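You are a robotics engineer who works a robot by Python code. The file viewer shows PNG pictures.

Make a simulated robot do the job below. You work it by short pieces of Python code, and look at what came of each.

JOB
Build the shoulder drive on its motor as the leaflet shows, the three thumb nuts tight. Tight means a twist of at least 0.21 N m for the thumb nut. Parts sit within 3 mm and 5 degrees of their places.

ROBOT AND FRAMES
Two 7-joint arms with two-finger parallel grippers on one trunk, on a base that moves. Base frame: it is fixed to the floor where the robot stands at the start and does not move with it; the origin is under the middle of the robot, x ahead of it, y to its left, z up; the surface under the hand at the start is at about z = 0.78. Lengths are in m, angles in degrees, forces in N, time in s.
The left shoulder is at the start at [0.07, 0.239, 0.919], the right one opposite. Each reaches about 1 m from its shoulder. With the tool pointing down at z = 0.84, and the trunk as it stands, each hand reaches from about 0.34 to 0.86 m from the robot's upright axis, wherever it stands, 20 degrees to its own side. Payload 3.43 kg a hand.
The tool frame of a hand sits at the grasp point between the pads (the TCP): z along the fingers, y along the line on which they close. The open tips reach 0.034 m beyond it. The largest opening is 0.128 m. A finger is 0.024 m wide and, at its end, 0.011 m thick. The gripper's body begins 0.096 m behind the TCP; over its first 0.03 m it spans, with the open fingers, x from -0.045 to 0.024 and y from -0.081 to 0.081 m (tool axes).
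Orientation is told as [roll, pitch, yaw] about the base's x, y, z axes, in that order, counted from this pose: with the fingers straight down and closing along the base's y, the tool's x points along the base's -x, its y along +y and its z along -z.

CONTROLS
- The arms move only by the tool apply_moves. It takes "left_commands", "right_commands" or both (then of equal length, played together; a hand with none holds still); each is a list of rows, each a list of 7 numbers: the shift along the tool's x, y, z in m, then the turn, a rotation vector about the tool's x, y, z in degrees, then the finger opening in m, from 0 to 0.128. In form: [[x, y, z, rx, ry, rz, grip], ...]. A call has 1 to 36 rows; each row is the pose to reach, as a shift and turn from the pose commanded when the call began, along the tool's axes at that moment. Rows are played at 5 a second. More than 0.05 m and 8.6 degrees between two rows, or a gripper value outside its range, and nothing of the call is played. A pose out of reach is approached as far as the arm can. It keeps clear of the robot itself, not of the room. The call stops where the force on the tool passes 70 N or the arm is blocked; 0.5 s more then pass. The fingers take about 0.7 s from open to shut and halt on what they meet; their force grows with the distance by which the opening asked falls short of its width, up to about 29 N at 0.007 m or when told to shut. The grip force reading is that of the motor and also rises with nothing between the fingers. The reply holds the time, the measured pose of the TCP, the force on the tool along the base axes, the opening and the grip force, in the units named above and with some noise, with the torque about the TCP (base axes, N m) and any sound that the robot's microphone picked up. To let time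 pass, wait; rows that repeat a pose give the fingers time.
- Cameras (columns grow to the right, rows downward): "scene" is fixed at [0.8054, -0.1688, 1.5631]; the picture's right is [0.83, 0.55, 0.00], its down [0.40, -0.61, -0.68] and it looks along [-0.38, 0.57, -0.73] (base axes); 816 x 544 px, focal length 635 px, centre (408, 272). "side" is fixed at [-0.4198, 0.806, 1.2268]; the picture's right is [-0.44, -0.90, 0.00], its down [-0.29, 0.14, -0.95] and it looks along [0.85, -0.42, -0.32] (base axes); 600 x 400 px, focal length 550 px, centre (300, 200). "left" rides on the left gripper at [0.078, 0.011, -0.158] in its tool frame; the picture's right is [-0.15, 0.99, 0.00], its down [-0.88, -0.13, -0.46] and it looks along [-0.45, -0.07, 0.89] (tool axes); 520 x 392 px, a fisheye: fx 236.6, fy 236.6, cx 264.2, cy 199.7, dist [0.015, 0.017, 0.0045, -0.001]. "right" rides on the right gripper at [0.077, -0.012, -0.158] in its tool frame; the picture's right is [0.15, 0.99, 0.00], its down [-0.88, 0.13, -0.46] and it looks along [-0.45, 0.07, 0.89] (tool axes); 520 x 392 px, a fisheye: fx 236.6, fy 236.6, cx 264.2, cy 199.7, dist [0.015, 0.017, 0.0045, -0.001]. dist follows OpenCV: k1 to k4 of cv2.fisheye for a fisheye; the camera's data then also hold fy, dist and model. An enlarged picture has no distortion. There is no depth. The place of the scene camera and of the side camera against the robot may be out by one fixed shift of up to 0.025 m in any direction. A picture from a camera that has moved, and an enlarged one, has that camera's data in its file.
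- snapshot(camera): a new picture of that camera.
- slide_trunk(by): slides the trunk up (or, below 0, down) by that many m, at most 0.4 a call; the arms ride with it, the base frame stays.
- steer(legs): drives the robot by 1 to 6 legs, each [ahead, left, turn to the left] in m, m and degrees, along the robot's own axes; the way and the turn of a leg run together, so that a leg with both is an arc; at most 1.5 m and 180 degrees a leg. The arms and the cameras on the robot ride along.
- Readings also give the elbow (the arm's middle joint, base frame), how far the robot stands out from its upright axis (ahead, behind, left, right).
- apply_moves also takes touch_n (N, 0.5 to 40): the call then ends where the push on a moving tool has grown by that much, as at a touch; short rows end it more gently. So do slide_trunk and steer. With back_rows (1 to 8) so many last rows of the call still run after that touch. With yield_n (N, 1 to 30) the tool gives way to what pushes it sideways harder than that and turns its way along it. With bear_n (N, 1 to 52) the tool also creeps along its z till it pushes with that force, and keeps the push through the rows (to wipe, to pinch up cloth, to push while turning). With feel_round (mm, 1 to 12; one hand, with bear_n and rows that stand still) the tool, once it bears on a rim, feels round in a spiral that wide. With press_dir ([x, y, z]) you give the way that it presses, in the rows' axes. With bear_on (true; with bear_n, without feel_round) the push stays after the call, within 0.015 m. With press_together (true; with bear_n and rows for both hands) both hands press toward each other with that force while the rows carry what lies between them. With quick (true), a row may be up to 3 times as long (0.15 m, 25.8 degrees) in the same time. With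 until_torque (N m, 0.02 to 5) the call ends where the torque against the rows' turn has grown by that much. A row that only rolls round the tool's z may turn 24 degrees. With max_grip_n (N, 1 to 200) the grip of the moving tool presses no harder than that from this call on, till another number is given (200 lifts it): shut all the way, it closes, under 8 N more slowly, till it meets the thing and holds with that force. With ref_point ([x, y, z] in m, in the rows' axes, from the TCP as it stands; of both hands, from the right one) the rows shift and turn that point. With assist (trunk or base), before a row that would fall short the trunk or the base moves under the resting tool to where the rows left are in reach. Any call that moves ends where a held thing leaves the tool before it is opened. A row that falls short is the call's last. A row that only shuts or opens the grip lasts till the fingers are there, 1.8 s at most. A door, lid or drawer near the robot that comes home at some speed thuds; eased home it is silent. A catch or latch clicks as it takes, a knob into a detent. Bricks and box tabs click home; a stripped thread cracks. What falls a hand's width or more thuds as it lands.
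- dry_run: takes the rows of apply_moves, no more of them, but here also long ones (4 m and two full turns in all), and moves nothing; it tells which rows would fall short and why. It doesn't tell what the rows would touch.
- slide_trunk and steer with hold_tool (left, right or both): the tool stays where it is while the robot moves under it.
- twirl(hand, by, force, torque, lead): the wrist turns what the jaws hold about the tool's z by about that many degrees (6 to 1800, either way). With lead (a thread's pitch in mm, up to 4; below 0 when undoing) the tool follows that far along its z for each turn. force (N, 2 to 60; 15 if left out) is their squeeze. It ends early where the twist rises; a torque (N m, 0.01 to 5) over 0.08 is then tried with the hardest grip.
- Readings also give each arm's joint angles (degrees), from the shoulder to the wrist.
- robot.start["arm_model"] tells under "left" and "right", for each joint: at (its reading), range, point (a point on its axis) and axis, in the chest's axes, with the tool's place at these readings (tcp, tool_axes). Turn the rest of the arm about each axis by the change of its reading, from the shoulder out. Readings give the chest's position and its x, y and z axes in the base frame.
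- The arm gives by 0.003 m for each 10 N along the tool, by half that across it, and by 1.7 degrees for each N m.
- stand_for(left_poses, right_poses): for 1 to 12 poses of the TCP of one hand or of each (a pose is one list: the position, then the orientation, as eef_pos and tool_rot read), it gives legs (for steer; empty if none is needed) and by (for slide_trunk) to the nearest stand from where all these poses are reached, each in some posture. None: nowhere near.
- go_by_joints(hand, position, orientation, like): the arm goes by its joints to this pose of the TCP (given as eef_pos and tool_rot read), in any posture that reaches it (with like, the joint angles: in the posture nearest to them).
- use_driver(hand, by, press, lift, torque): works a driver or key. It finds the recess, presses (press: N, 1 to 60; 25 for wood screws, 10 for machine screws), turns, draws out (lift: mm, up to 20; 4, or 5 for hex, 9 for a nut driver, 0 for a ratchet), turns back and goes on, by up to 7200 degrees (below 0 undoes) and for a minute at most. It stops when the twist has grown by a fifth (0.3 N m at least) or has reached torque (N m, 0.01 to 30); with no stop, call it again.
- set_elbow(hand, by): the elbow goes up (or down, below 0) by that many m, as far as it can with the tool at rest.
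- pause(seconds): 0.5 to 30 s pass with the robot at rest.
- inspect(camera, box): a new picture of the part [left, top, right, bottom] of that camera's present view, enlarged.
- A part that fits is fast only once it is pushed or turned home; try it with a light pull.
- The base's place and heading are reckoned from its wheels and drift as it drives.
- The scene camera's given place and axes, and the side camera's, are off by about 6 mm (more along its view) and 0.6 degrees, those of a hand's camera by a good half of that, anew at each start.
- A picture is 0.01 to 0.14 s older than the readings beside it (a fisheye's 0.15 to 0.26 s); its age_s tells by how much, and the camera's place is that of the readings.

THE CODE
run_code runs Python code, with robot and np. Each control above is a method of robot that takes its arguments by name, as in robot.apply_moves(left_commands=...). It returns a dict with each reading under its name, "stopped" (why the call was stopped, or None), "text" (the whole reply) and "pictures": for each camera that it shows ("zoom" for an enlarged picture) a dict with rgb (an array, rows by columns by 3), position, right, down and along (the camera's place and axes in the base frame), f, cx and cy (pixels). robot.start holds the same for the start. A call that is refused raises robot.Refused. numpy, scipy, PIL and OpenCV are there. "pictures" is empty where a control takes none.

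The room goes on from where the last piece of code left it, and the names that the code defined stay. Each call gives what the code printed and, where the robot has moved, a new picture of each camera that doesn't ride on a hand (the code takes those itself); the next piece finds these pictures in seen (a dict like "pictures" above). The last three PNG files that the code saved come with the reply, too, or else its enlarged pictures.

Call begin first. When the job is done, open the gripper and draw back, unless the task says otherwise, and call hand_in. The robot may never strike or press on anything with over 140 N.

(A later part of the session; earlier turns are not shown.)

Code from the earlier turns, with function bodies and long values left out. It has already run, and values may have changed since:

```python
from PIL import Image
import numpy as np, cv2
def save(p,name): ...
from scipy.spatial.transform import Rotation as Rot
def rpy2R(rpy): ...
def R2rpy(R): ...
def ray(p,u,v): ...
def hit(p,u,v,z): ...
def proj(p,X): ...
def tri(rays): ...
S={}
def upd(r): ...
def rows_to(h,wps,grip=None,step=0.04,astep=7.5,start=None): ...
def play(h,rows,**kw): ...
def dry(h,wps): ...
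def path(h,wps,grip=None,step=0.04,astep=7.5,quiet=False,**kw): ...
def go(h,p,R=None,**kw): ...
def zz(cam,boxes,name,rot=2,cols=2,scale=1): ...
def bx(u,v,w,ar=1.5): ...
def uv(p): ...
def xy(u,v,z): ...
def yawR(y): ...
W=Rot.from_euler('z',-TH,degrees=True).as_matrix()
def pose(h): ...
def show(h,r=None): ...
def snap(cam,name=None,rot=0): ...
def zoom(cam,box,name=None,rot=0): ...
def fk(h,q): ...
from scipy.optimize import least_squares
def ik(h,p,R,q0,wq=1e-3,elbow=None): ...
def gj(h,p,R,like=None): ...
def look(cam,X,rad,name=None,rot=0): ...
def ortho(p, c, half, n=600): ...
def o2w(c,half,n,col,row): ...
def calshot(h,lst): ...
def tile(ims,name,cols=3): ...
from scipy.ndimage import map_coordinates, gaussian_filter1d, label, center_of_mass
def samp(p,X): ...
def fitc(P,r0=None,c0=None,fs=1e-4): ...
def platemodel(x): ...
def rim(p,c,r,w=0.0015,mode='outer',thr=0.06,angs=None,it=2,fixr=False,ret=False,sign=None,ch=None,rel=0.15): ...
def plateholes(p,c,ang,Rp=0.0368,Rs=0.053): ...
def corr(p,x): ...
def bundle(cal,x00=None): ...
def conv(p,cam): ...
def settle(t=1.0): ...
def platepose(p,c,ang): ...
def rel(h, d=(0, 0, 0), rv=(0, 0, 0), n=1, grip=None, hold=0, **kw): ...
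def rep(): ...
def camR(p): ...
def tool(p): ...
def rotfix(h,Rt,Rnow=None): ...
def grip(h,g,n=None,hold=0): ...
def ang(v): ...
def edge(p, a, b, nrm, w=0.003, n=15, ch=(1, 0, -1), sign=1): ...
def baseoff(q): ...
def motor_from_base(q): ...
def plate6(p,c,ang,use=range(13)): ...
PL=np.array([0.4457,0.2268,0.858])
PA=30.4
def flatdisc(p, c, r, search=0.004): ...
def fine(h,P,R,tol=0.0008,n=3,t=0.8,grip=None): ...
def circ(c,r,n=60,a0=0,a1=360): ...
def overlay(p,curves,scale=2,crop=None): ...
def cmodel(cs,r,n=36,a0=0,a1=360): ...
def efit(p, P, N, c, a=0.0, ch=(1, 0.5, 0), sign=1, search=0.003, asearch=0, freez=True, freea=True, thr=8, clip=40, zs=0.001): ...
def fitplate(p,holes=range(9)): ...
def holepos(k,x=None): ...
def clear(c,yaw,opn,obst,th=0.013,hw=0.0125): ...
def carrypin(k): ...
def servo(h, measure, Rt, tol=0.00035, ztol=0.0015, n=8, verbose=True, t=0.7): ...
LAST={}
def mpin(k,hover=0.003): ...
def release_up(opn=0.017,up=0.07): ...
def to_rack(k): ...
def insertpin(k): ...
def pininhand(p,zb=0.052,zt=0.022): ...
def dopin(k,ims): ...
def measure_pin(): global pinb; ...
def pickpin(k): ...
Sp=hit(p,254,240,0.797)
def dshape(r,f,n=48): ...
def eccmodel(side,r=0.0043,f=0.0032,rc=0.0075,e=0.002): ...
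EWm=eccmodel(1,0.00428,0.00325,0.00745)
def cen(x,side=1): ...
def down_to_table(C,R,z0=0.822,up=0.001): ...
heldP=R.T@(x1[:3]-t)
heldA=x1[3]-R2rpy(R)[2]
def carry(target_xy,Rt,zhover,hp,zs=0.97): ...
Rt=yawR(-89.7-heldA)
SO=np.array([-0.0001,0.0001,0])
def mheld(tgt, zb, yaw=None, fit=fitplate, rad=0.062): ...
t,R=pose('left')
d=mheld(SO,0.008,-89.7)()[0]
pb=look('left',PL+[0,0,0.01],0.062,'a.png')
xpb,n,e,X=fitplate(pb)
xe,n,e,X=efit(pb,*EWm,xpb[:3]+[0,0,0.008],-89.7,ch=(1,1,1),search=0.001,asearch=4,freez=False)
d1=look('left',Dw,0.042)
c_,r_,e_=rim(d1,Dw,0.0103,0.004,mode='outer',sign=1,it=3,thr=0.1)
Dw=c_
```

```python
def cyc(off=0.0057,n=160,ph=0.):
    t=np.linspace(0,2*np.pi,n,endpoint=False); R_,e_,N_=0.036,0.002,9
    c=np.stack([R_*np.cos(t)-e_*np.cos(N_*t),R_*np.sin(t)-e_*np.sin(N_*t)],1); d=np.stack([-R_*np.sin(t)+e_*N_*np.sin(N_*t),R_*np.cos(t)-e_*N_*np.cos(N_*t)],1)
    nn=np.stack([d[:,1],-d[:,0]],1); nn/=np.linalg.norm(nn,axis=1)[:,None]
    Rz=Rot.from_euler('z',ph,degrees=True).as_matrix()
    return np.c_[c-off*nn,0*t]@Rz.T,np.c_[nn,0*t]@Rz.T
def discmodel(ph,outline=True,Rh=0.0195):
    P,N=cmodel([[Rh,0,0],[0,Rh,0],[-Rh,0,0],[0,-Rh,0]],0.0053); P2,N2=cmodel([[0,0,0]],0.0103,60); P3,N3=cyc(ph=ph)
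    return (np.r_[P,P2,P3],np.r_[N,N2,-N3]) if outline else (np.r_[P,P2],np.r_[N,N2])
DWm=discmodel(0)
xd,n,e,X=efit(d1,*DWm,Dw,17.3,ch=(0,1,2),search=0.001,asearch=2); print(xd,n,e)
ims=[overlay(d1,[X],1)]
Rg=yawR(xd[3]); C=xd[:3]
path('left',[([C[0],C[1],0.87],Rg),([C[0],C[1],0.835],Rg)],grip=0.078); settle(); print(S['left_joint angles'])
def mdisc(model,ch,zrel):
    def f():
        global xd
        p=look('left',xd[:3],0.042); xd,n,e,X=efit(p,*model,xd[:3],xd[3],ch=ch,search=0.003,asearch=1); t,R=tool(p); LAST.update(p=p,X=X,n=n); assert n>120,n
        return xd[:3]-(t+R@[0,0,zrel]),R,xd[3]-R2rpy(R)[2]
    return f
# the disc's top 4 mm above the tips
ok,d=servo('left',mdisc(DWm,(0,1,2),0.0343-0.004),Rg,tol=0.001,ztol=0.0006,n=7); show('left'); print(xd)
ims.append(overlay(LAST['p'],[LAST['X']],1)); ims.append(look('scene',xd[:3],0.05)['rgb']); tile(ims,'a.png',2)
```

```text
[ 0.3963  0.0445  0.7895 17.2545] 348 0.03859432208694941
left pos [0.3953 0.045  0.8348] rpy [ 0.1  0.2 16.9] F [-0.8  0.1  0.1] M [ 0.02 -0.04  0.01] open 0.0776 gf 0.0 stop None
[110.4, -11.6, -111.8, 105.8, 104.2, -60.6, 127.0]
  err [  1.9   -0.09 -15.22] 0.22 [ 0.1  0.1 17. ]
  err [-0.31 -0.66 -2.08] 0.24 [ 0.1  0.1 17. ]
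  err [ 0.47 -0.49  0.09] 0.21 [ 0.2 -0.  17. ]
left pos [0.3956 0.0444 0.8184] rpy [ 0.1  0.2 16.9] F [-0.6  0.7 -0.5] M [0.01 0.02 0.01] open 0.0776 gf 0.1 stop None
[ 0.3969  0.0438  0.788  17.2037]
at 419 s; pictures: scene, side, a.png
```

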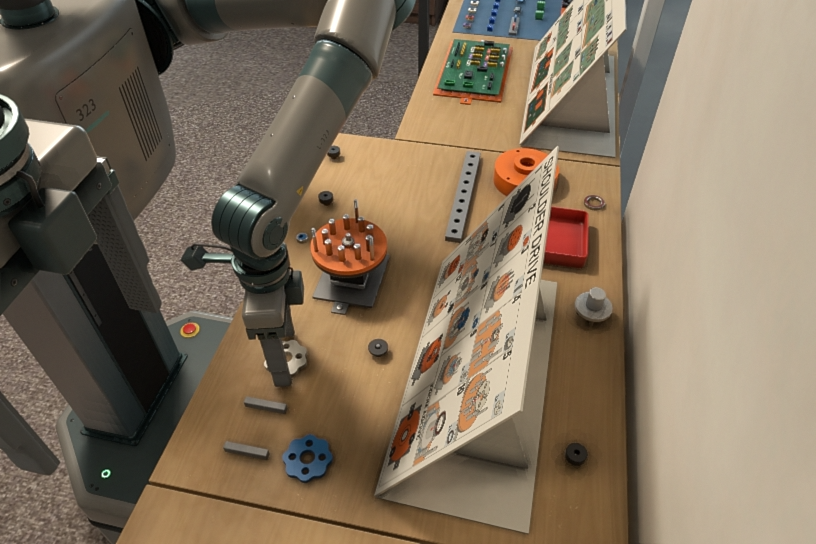

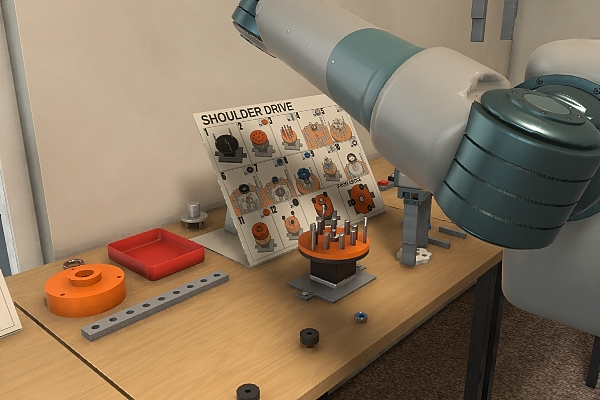

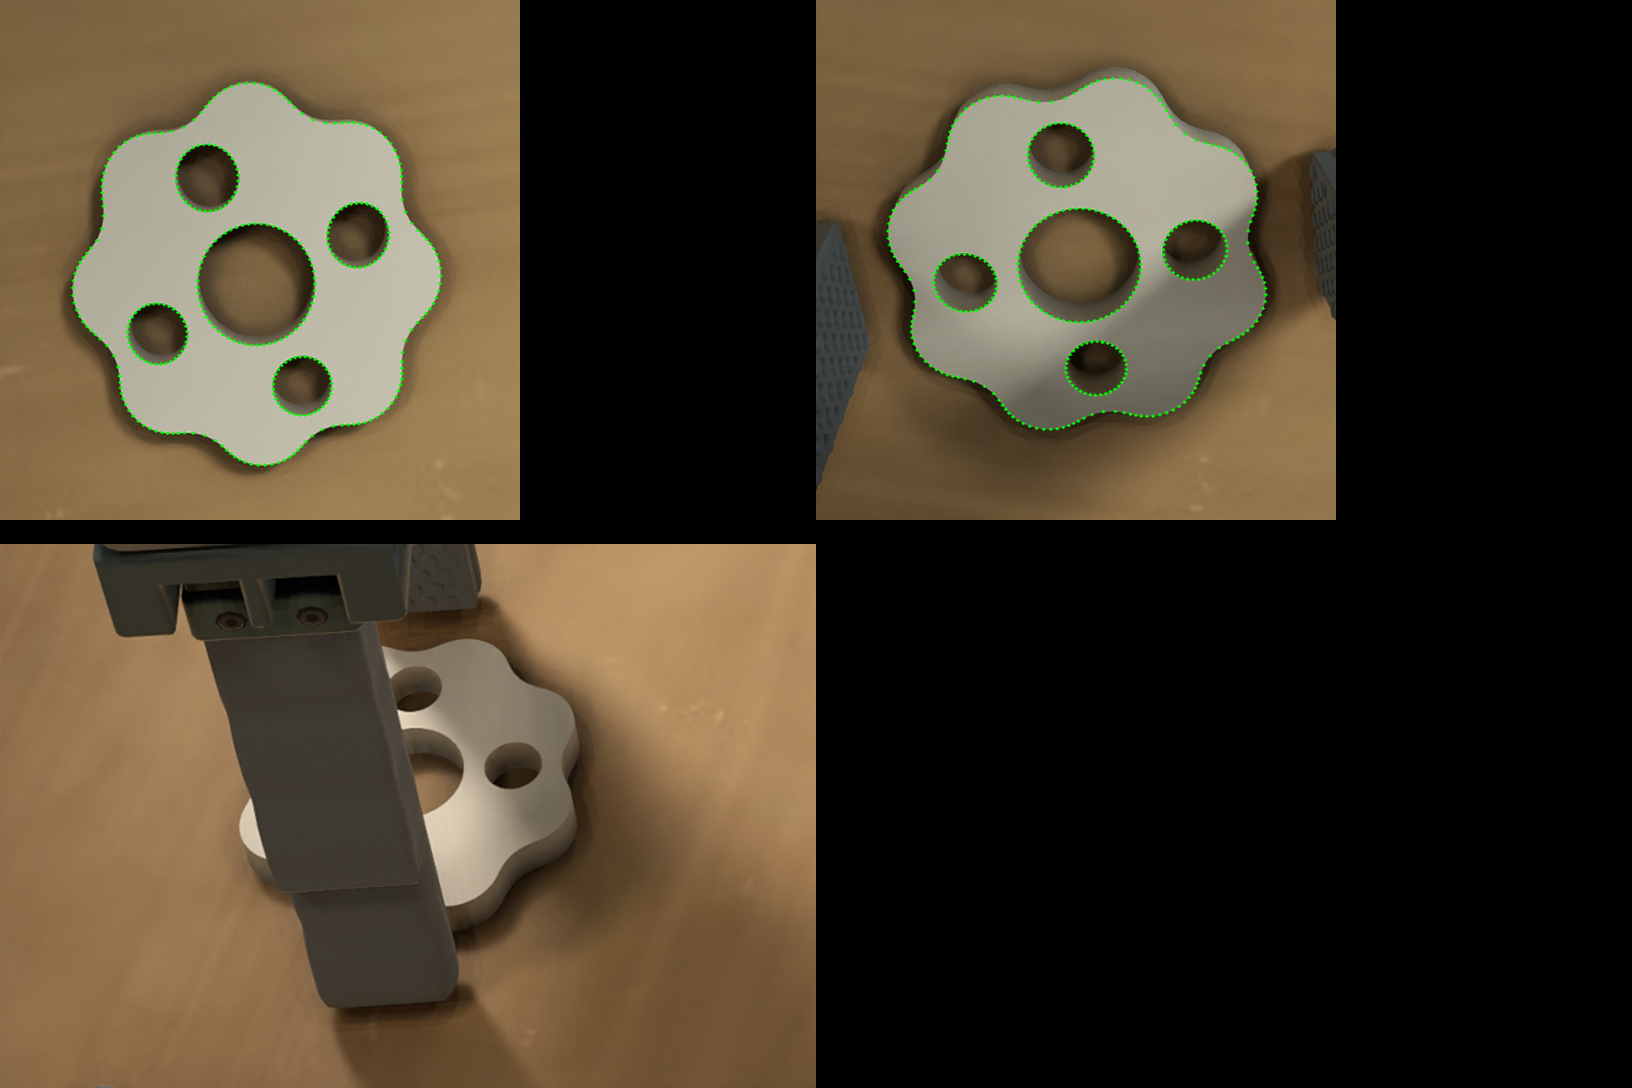

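```python
def efit6(p,P,N,x,ch,sign=1,thr=8):
    ch=np.array(ch,float); x=np.r_[x[:4],0,0] if len(x)==4 else np.array(x)
    def tf(x):
        Rz=Rot.from_rotvec([x[4],x[5],0],degrees=True).as_matrix()@Rot.from_euler('z',x[3],degrees=True).as_matrix(); return P@Rz.T+x[:3],N@Rz.T,Rz[:,2]
    for w in (8e-4,5e-4,4e-4):
        X,Nn,_=tf(x); s=np.arange(-w-2e-4,w+2e-4,4e-5); I=samp(p,X[:,None]+s[None,:,None]*Nn[:,None])@ch/np.linalg.norm(ch); g=gaussian_filter1d(I,2.5,axis=1,order=1)*10*sign
        j=np.argmax(g[:,4:-4],1)+4; gm=g[np.arange(len(j)),j]; ok=(gm>thr)&(j>4)&(j<len(s)-5); E=(X+s[j][:,None]*Nn)[ok]; o=p['position']
        def res(y):
            X2,N2,nz=tf(y); E2=o+(E-o)*(((y[:3]-o)@nz)/((E-o)@nz))[:,None]; return ((E2-X2[ok])*N2[ok]).sum(1)/8e-5
        sl=least_squares(res,x,x_scale=[1e-3]*3+[1]*3,loss='cauchy'); x=sl.x
    return x,int((np.abs(sl.fun)<1.5).sum()),tf(x)[0]
def inhand(model,ch,guess,aguess,rad,name=None,search=0.003):
    global heldP,heldA
    t,R=pose('left'); p=look('left',t+R@np.array(guess),rad); t,R=tool(p)
    x,n,e,X=efit(p,*model,t+R@np.array(guess),aguess+R2rpy(R)[2],ch=ch,search=search,asearch=3)
    x6,n6,X=efit6(p,*model,x,ch)
    heldP=R.T@(x[:3]-t); heldA=x[3]-R2rpy(R)[2]
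    print('in hand',(heldP*1e3).round(2),round(heldA,2),n,'6dof',(R.T@(x6[:3]-t)*1e3).round(2),'tilt',x6[4:].round(2),'tool',R2rpy(R).round(2),n6)
    if name: Image.fromarray(overlay(p,[X],1)).save(name)
    return x6
grip('left',0.0,18,hold=1)
rel('left',(0,0,0.02),n=4); settle(); show('left')
inhand(DWm,(0,1,2),[0,0,0.0303],0,0.042,'a.png');
t,R=pose('left'); look('side',t+R@[0,0,0.03],0.05,'b.png');
```

```text
left pos [0.3957 0.0441 0.8186] rpy [ 0.3  0.3 17. ] F [-0.  -0.6 -0.3] M [ 0.02  0.05 -0.03] open 0.0602 gf 16.8 stop None
left pos [0.397  0.0462 0.8404] rpy [ 0.3  0.3 17. ] F [ 0.4  0.3 -0.4] M [-0.04 -0.01 -0.05] open 0.0602 gf 17.2 stop None
in hand [-0.87 -0.06 30.37] 0.02 285 6dof [-0.89 -0.07 30.43] tilt [ 0.14 -0.04] tool [ 0.35  0.15 16.99] 295
at 423 s; pictures: scene, side, a.png, b.png
```

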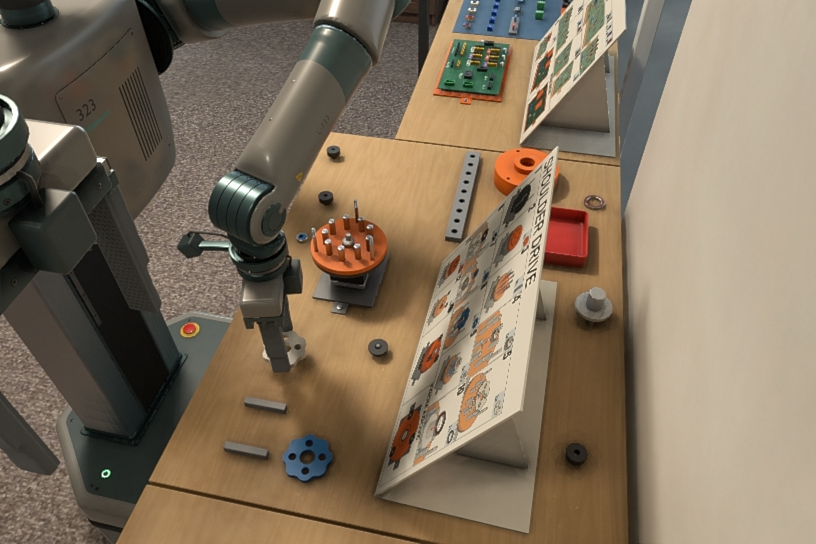

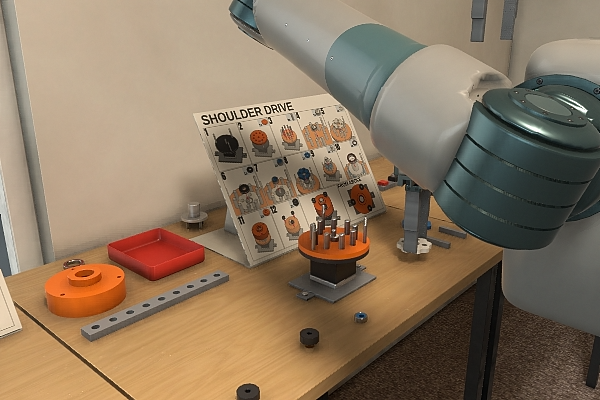

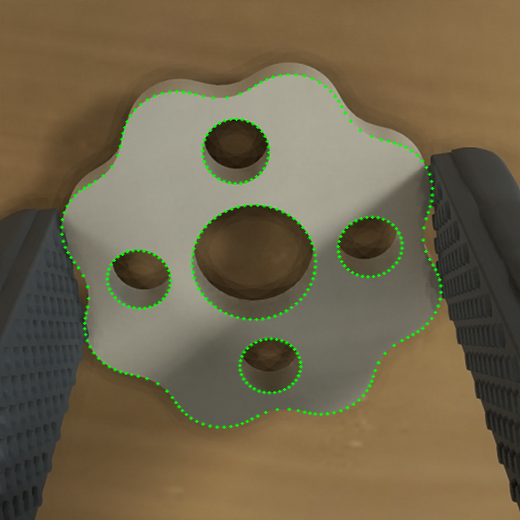

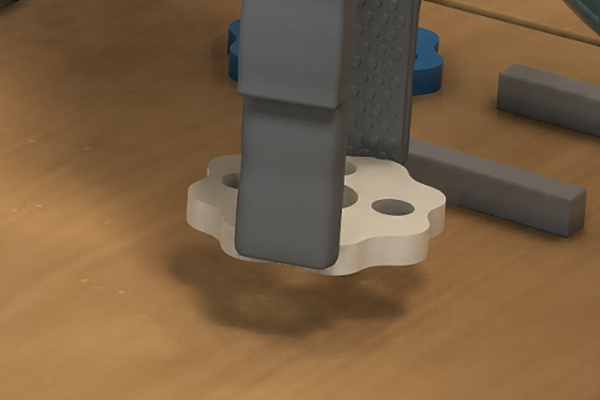

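```python
Rt=yawR(0.4-heldA); TW=np.array([-0.0001,-0.0018])
carry(PL[:2]+TW,Rt,0.858+0.024+0.008+0.010,heldP)
ok,d=servo('left',mheld(TW,0.024+0.008+0.0025,0.4),Rt)
Image.fromarray(overlay(LAST['p'],[LAST['X']])).save('a.png'); print(ok,LAST['n'])
r=rel('left',(0,0,-0.011),n=10,touch_n=3); show('left'); settle(0.5)
d=mheld(TW,0.024+0.004,0.4)(); print(d[0]*1e3,d[2])
inhand(DWm,(0,1,2),heldP,heldA,0.045,'b.png',search=0.001); look('side',PL+[0,0,0.02],0.045,'c.png');
```

```text
left pos [0.4422 0.2218 0.9293] rpy [ 0.  -0.1  0.5] F [0.5 0.9 0. ] M [0.02 0.03 0.02] open 0.0602 gf 17.0 stop None
  err [ 2.23  2.92 -6.57] -0.11 [ 0.  -0.   0.5]
  err [ 0.02  0.88 -1.1 ] -0.11 [-0.   0.   0.4]
  err [-0.44 -0.24 -0.38] -0.12 [-0.1 -0.   0.4]
  err [ 0.19 -0.67 -0.38] -0.11 [-0.  -0.   0.5]
  err [0.13 0.54 0.34] -0.09 [-0.   0.   0.5]
  err [ 0.66 -0.36  0.16] -0.12 [-0.1  0.   0.4]
  err [-0.15 -0.34  0.12] -0.12 [-0.1 -0.   0.4]
  err [-0.15 -0.35  0.1 ] -0.13 [-0.1 -0.   0.4]
False 102
left pos [0.4454 0.2259 0.9168] rpy [ 0.  -0.1  0.5] F [ 0.3  0.4 -0.2] M [0.   0.03 0.01] open 0.0602 gf 16.8 stop stopped in row 7 (left hand): the force on the tool changed by as much as was asked; the commanded pose now lies on the row's line, as far along as the tool got
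[-0.3656 -0.0446 -1.9363] -0.09575505638007575
in hand [-0.88 -0.09 30.44] 0.05 335 6dof [-0.9  -0.08 30.5 ] tilt [-0.3  -0.07] tool [-0.08  0.06  0.45] 337
at 437 s; pictures: scene, side, a.png, b.png, c.png
```

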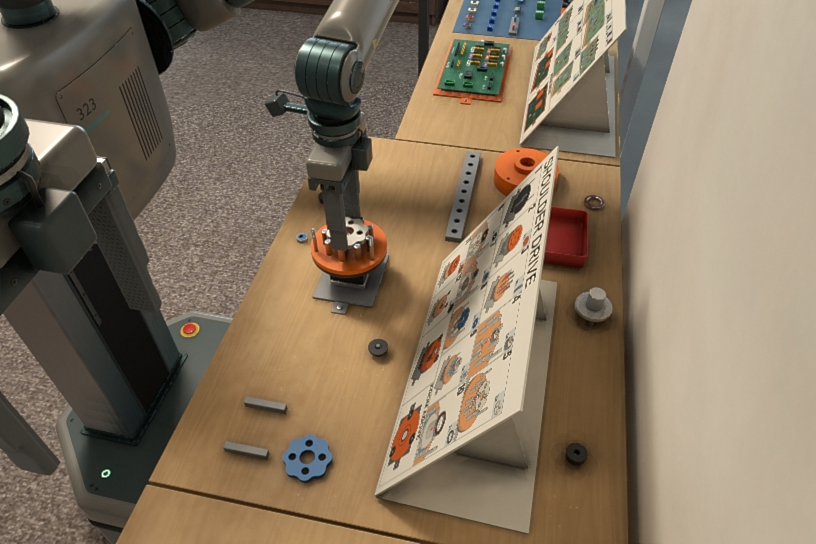

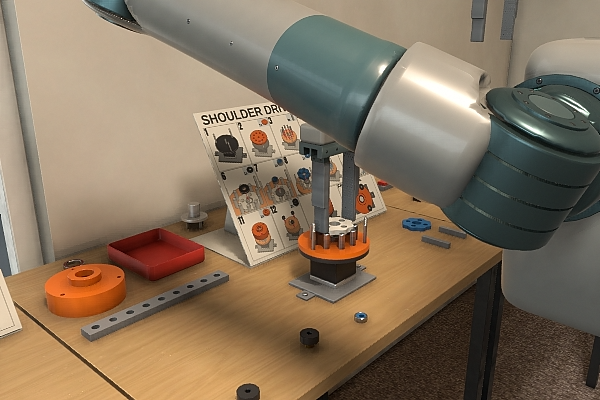

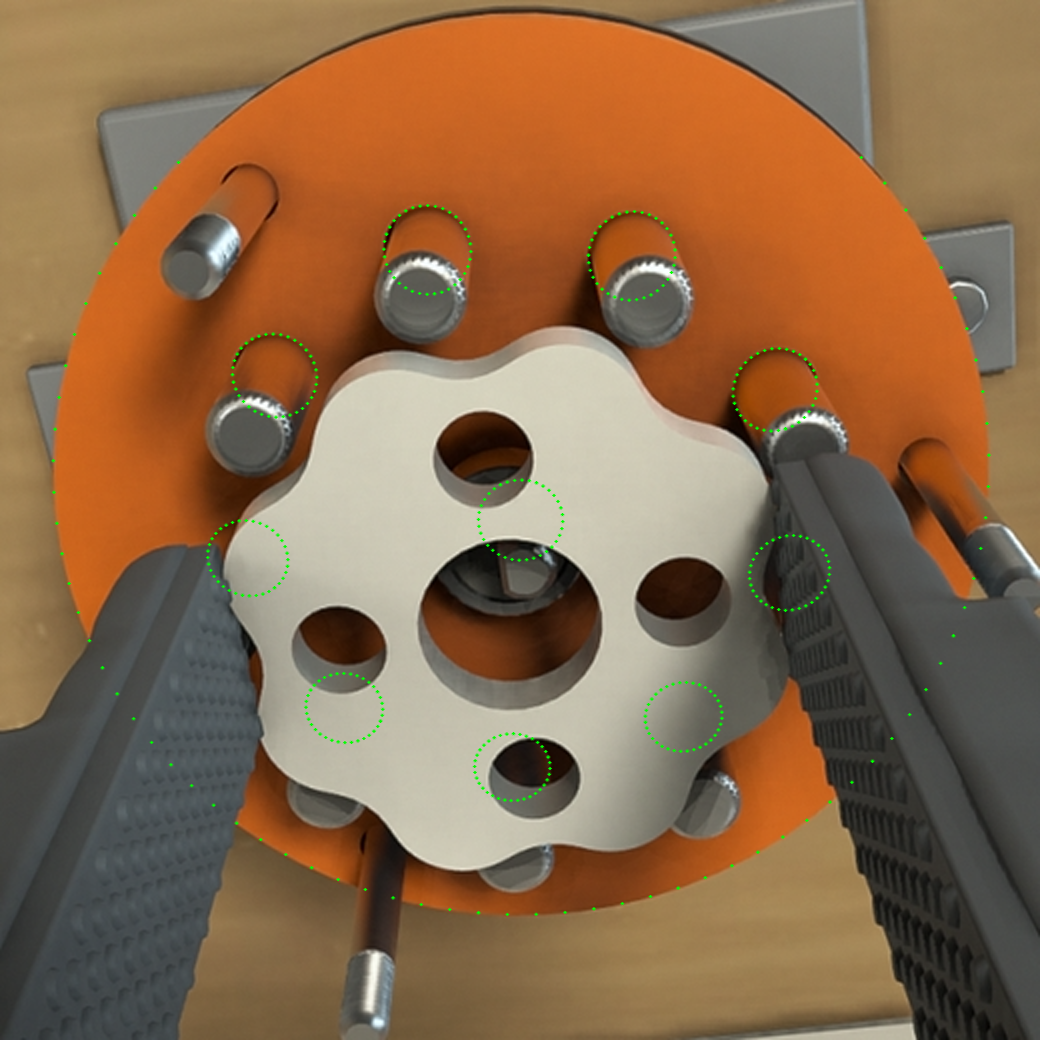

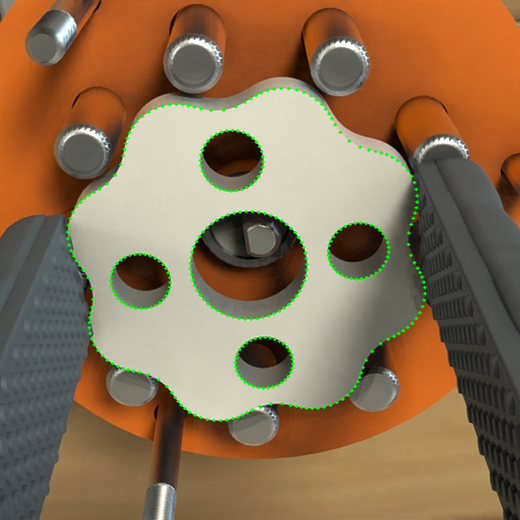

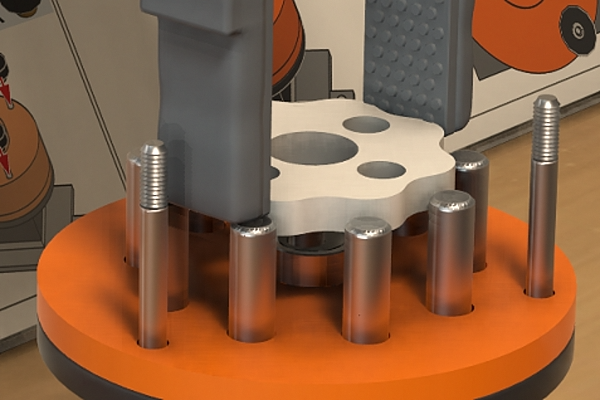

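```python
rel('left',(0,0,-0.0012)); settle(0.7); show('left')
d=mheld(TW,0.024+0.004,0.4)(); print(d[0]*1e3,d[2])
inhand(DWm,(0,1,2),heldP,heldA,0.045,search=0.001); tile([look('side',PL+[0,0,0.02],0.04)['rgb'],look('scene',PL+[0,0,0.02],0.04)['rgb']],'c.png');
```

```text
left pos [0.4454 0.2242 0.9182] rpy [ 0.  -0.1  0.5] F [0.6 0.6 4.6] M [0.04 0.04 0.05] open 0.0602 gf 16.8 stop None
[-0.8593  0.1105 -1.7662] -0.18417726312522298
in hand [-0.9  -0.12 30.52] 0.05 330 6dof [-0.94 -0.11 30.62] tilt [-0.3  -0.11] tool [-0.06  0.04  0.48] 336
at 438 s; pictures: scene, side, c.png
```

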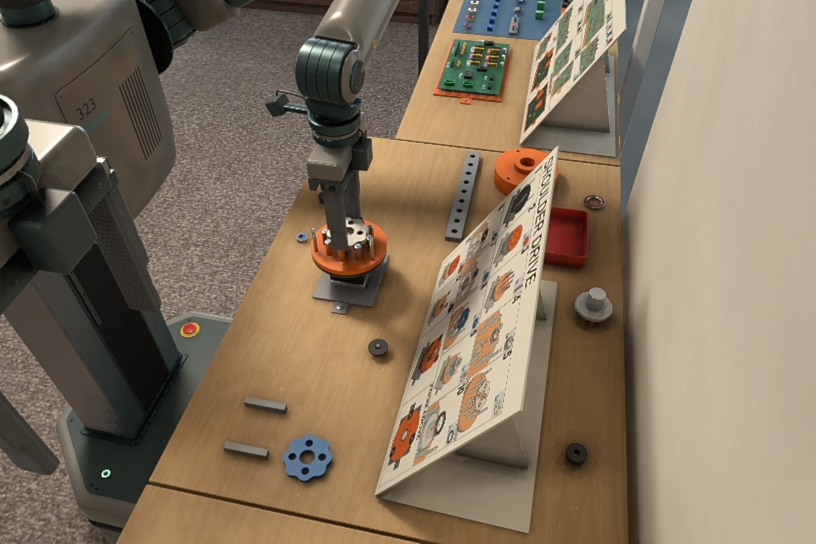

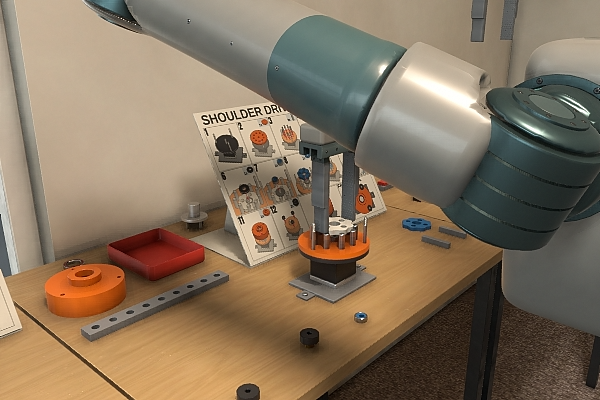

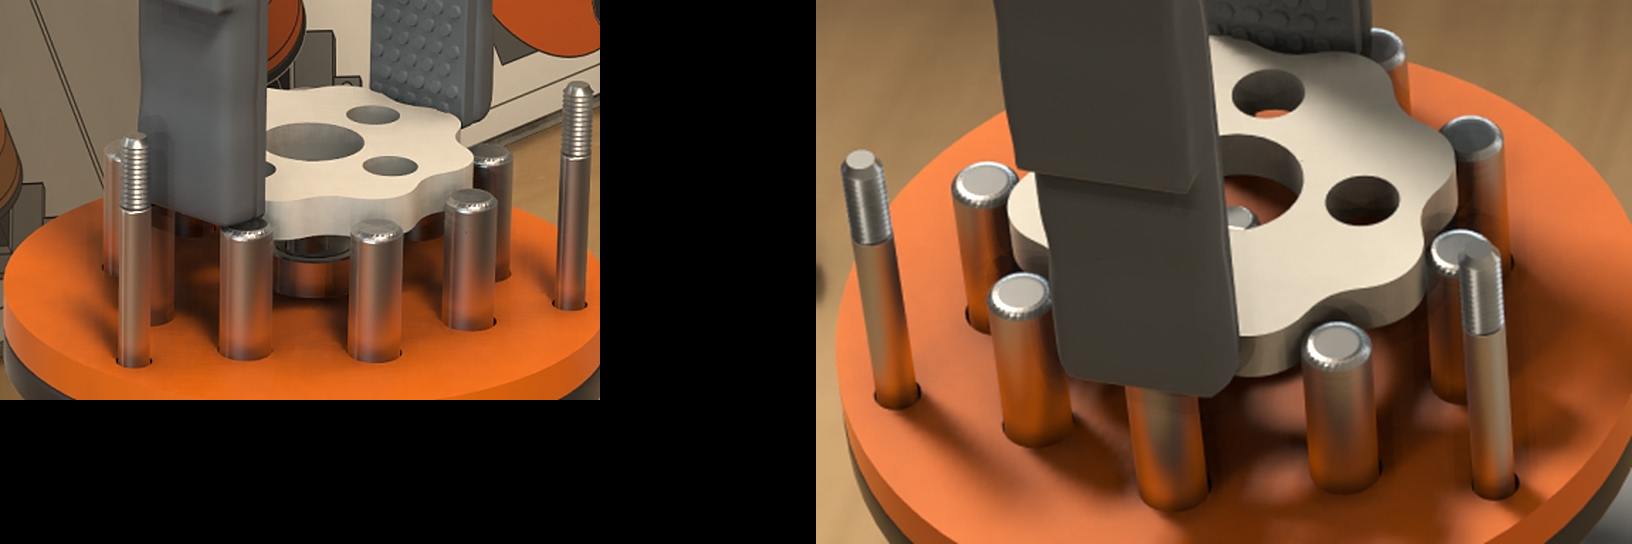

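```python
for it in range(6):
    d=mheld(TW,0.0300,0.4)()[0]; F=W@np.array(S['left_wrist_force']); print(d*1e3,F)
    if np.linalg.norm(d[:2])<0.0004 and d[2]>-0.0007 and F[2]<2: break
    rel('left',[d[0]*0.8,d[1]*0.8,0.0006 if F[2]>2 else min(0,d[2])*0.8]); settle(0.7)
r=grip('left',0.066,hold=1); print(r['text'][-300:])
tile([look('side',PL+[0,0,0.02],0.04)['rgb'],look('scene',PL+[0,0,0.02],0.04)['rgb']],'c.png')
p=look('left',PL+[0,0,0.01],0.062,'a.png')
```

```text
[-0.8865  0.1404  0.3124] [0.569  0.6374 4.6   ]
[0.0657 0.6489 0.2724] [ 0.1712 -0.3882  2.8   ]
[-0.4844 -0.4047  0.2155] [0.0153 0.3159 0.    ]
[-0.4855 -0.3504  0.1719] [-0.3882 -0.1712  0.9   ]
[ 0.7688  0.0667 -0.0669] [-0.4091  0.0514 -0.7   ]
[-0.0053 -0.175  -0.3349] [-0.1237 -0.5956 -1.    ]
left pos [0.4445 0.2237 0.9188] rpy [ 0.  -0.4  0.4] F [-0.3 -0.1  1.7] M [-0.1   0.02  0.  ] open 0.0661 gf 0.2 stop None
out the tool's z of: [270.0, -110.0]
trunk travel left (down, up): [-0.578, 0.362]
robot x, y, heading: [-0.0776, 0.2017, 21.2]
stands out: [0.536, 0.299, 0.407, 0.701]
chest position: [-0.073, 0.1999, 1.0974]
chest axes: [[0.9332, 0.3593, -0.0032], [-0.3593, 0.9332, 0.0016], [0.0035, -0.0004, 1.0]]
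at 445 s; pictures: scene, side, c.png, a.png
```

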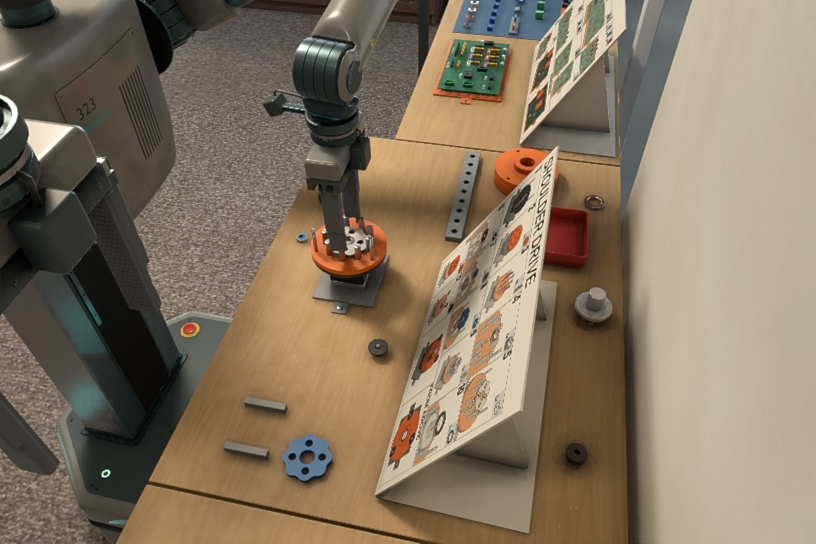

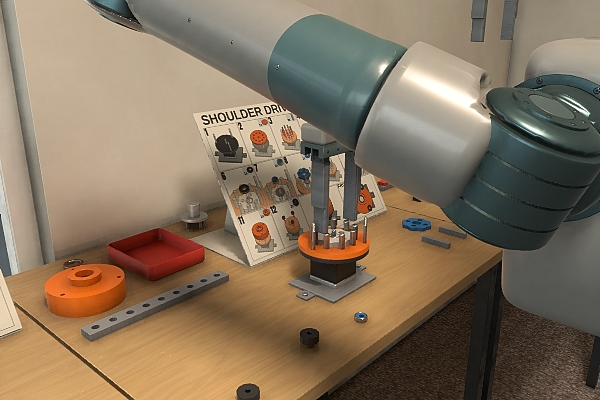

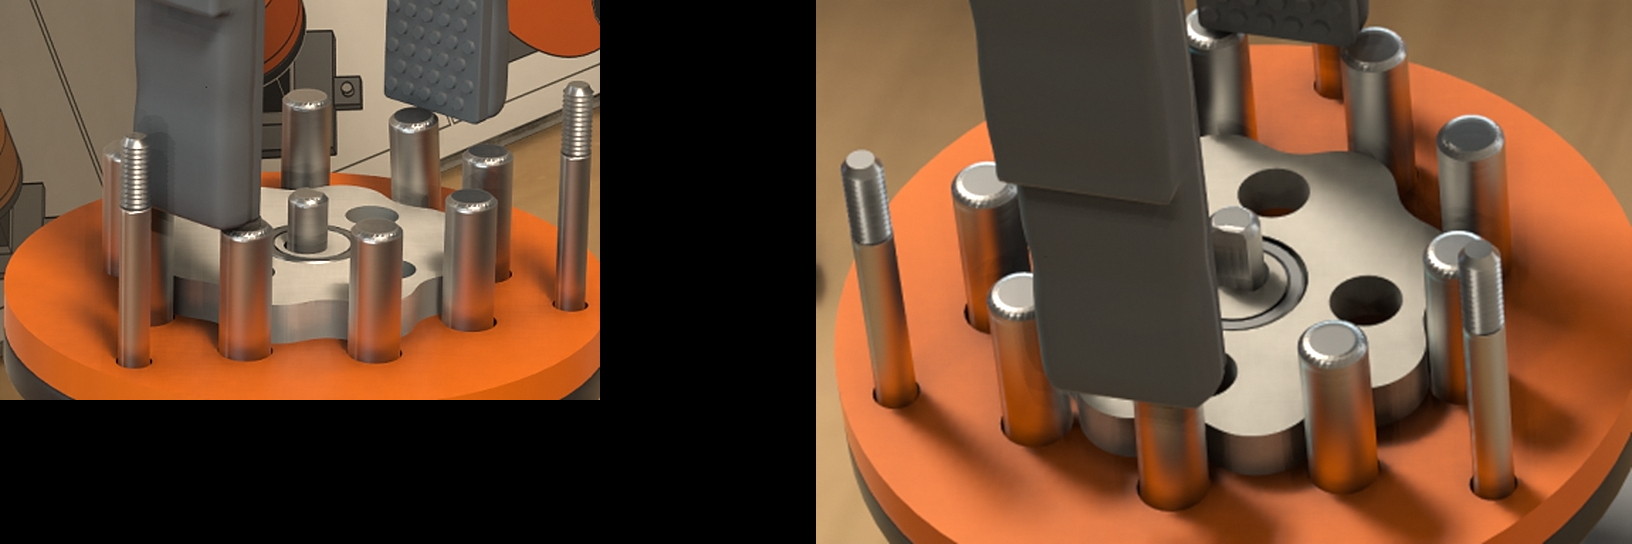

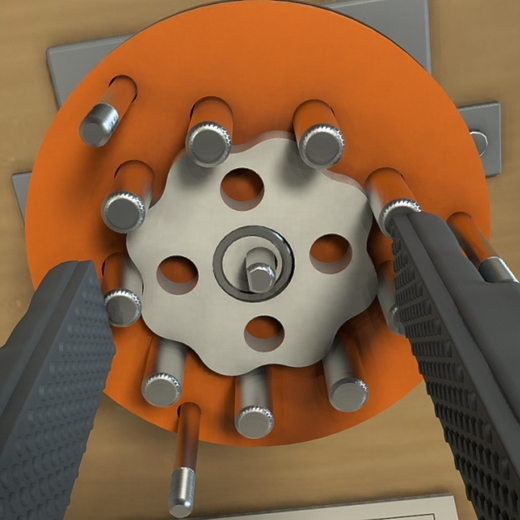

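```python
r=rel('left',(0,0,0.03),n=5,touch_n=6); go('left',[0.465,0.227,0.96],yawR(0),grip=0.1); settle()
pb=look('left',PL+[0,0,0.01],0.062); xpb,n,e,X=fitplate(pb); print(xpb,n)
xw,n,e,X=efit(pb,*DWm,xpb[:3]+[0,-0.002,0.008],0.4,ch=(0,1,2),search=0.001,asearch=2); x6,n6,X=efit6(pb,*DWm,xw,(0,1,2)); print((xw[:3]-xpb[:3])*1e3,xw[3],n,x6[4:])
xe,n,e,X2=efit(pb,*EWm,xpb[:3]+[0,0,0.008],-89.7,ch=(1,1,1),search=0.001,asearch=4,freez=False); print((xe[:3]-xpb[:3])*1e3,xe[3],n)
ims=[overlay(pb,[X,X2],1)]
path('left',[([0.50,0.12,0.96],yawR(0)),([0.52,0.085,0.88],yawR(0))],grip=0.06); settle()
s1=look('left',Sp,0.025); ims.append(s1['rgb']); ims.append(look('scene',Sp,0.02)['rgb']); tile(ims,'a.png',3); snap('left','b.png');
```

```text
left pos [0.4662 0.2287 0.9602] rpy [0. 0. 0.] F [0.2 0.  0.2] M [-0.01 -0.02 -0.03] open 0.1003 gf 0.1 stop None
[ 0.4457  0.2275  0.8572 30.2611] 187
[-0.0503 -1.0134  9.0202] 0.2264078609657471 321 [ 0.0043 -0.1741]
[-0.0723  0.5643  8.    ] -87.26690098063249 103
left pos [0.5212 0.084  0.8803] rpy [ 0.1  0.2 -0. ] F [-0.1  1.4  0.2] M [-0.   -0.01 -0.01] open 0.0601 gf 0.0 stop None
at 451 s; pictures: scene, side, b.png
```

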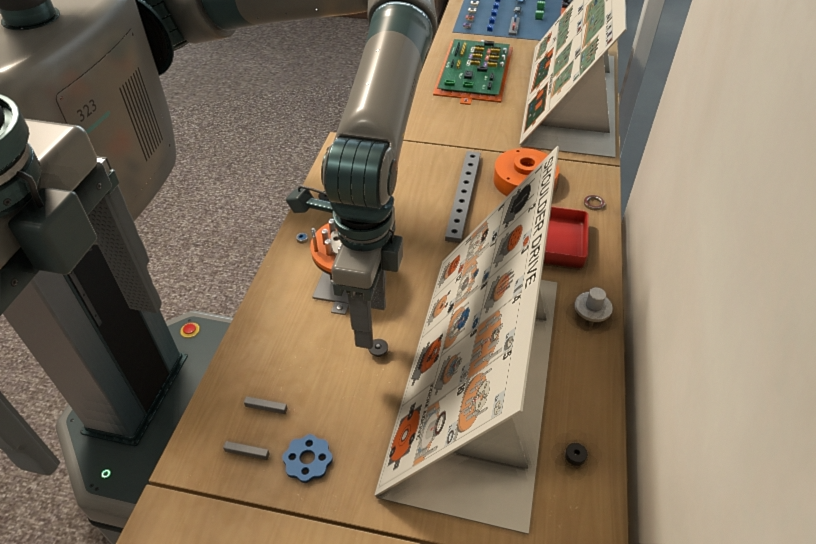

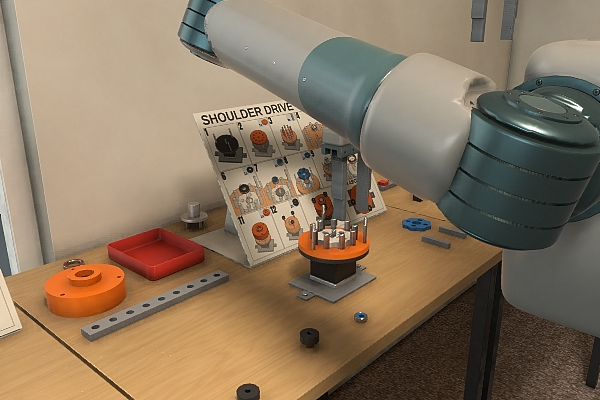

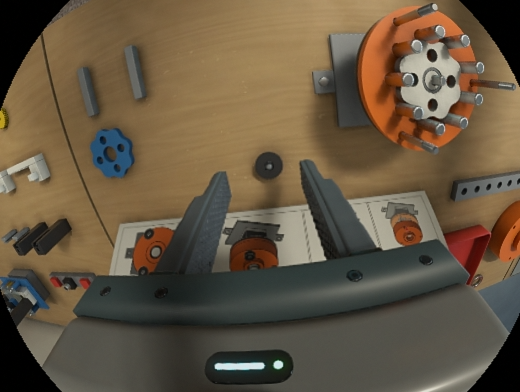

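View /workdir/runs/start0/a.png

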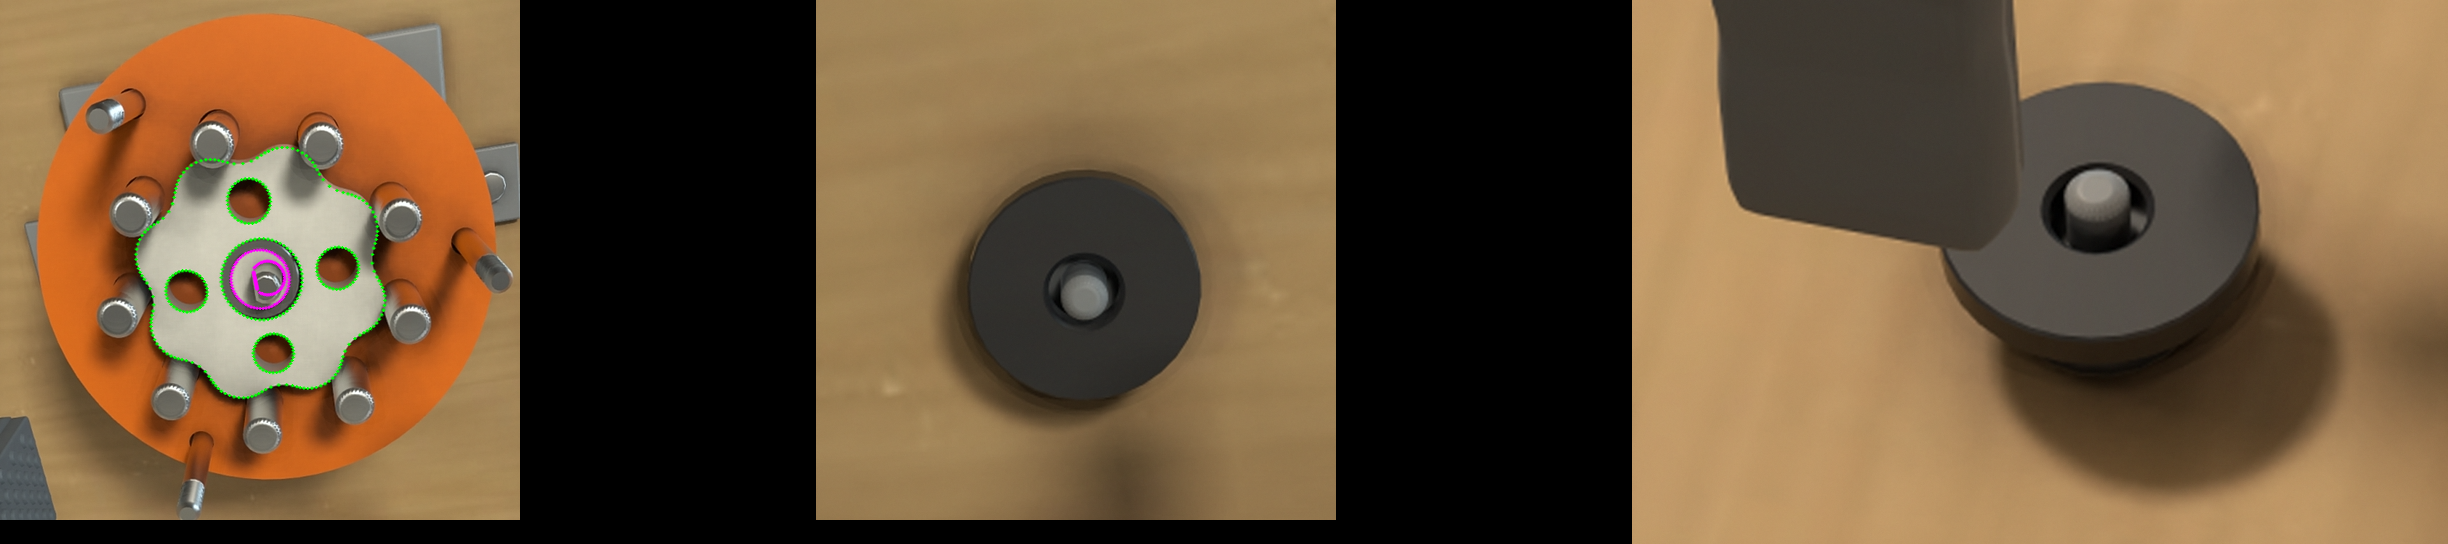

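```python
sv=[s1]
for P,rpy in [([0.52,0.075,0.88],[30,0,0]),([0.52,0.09,0.88],[-25,0,0])]:
    go('left',P,rpy2R(rpy),grip=0.09); settle(); sv.append(look('left',Sp,0.025))
tile([q['rgb'] for q in sv],'a.png')
for z in (0.792,0.794,0.796,0.798):
    out=[]
    for q in sv:
        c0=hit(q,*proj(q,[0.5235,0.087,0.795]),z)
        x,n,e,X=efit(q,*cmodel([[0,0,0]],0.013,72),c0,0,ch=(1,.5,0),search=0.004,freez=False,freea=False); out.append(np.r_[x[:2]*1e3,n])
    print(z,np.round(out,2).ravel())
```

```text
left pos [0.5173 0.0767 0.8795] rpy [30.1 -0.  -0.2] F [-0.8 -0.2 -0.3] M [0.02 0.03 0.03] open 0.0899 gf 0.1 stop None
left pos [0.5193 0.0903 0.8815] rpy [-24.9  -0.1   0. ] F [ 0.2 -0.6  0.4] M [ 0.02 -0.02 -0.04] open 0.0899 gf 0.2 stop None
0.792 [523.81  89.15  15.   527.03  90.14  11.   524.84  89.96  14.  ]
0.794 [523.26  89.21  15.   526.47  89.11  12.   523.35  89.81  14.  ]
0.796 [522.71  89.2   13.   525.7   88.26  10.   523.17  90.89  15.  ]
0.798 [522.16  89.24  15.   524.56  87.64  11.   522.55  91.45  15.  ]
at 457 s; pictures: scene, side, a.png
```

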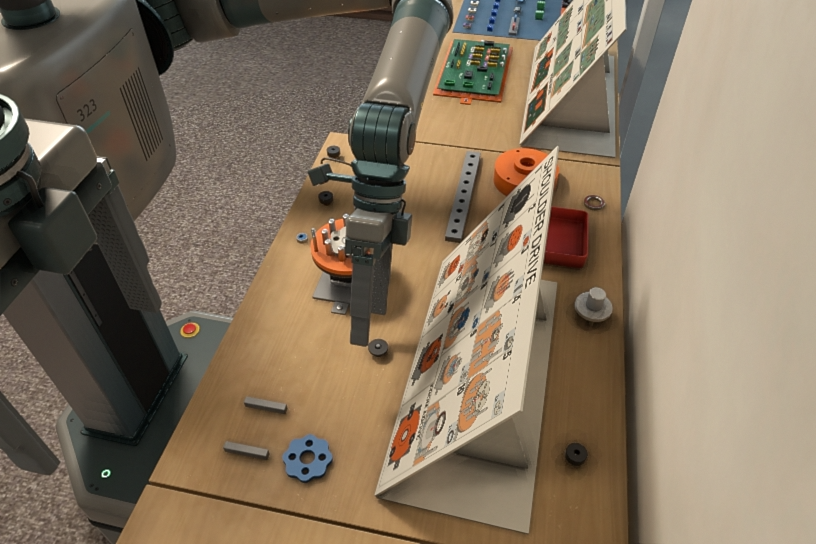

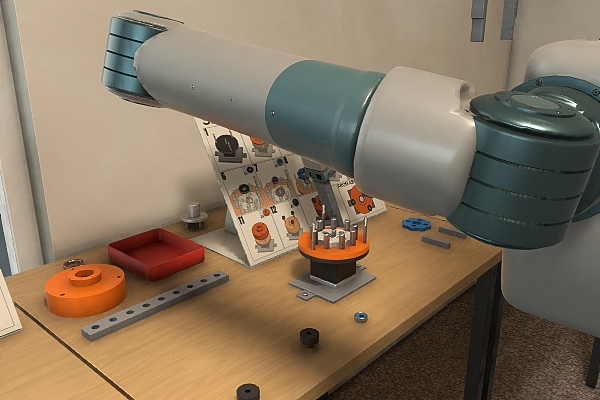

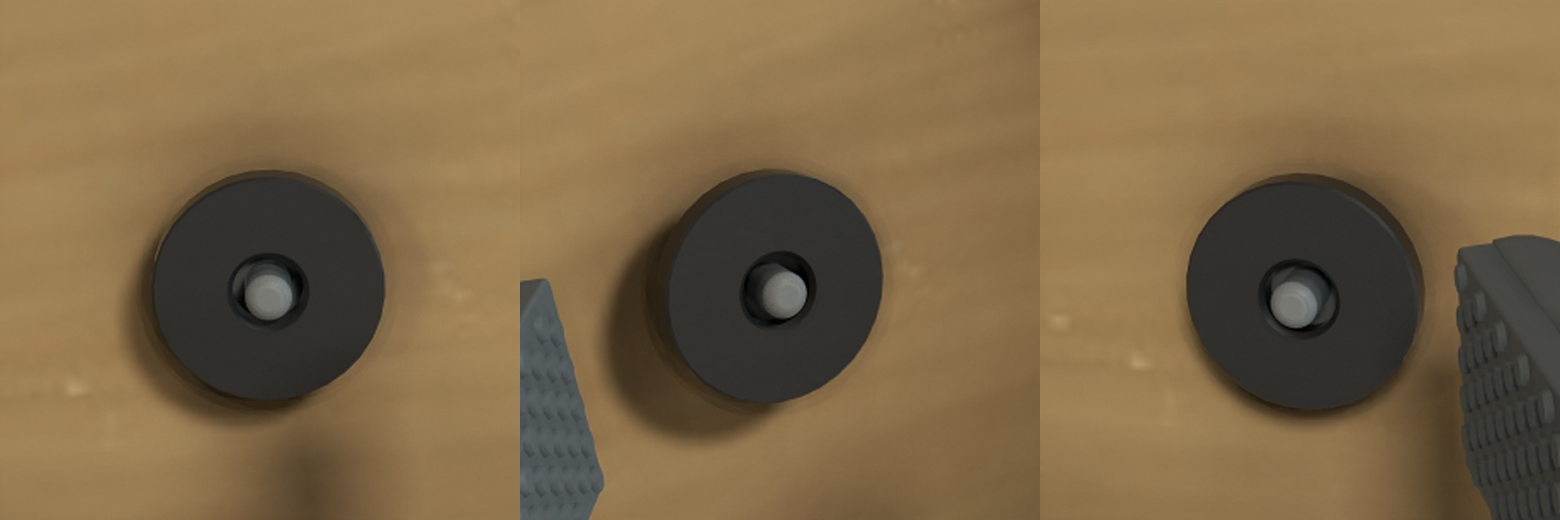

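```python
Sp,e=tri([ray(q,*w) for q,w in zip(sv,[(268.5,291),(257.5,289),(258,298)])]); print(Sp,e)
print(tri([ray(q,*w) for q,w in zip(sv,[(268.5,300),(266,295),(252,308)])]))
for q in sv:
    c=hit(q,*proj(q,Sp),Sp[2]); a=ang(Sp-q['position'])
    print(rim(q,c,0.014,0.003,mode='max',sign=1,ch=[1,.5,0],angs=a+np.linspace(-85,85,50),it=3),rim(q,c,0.0048,0.001,mode='outer',sign=1,thr=0.05))
tile([ortho(q,Sp,0.018,500) for q in sv],'a.png')
```

```text
[0.5257 0.0881 0.7939] [np.float64(0.0008382653797736275), np.float64(0.000692449043186671), np.float64(0.0005588096625799786)]
(array([0.526 , 0.0881, 0.7965]), [np.float64(0.0007901312978817352), np.float64(0.0007802452342813545), np.float64(0.0005769483822885064)])
(array([0.5253, 0.088 , 0.7939]), np.float64(0.016019910461206634), np.float64(0.00010501509469238411)) (array([0.5259, 0.0888, 0.7939]), np.float64(0.005016328992415305), np.float64(8.902165642774105e-05))
(array([0.5253, 0.0875, 0.7939]), np.float64(0.014966395824604394), np.float64(2.2095530988959153e-05)) (array([0.5255, 0.0877, 0.7939]), np.float64(0.005258987267806245), np.float64(2.0618375777432633e-05))
(array([0.5263, 0.0889, 0.7939]), np.float64(0.016032591994813546), np.float64(0.00013375740283664075)) (array([0.5263, 0.0876, 0.7939]), np.float64(0.00525208863528761), np.float64(2.580418810069771e-05))
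at 457 s; pictures: a.png
```

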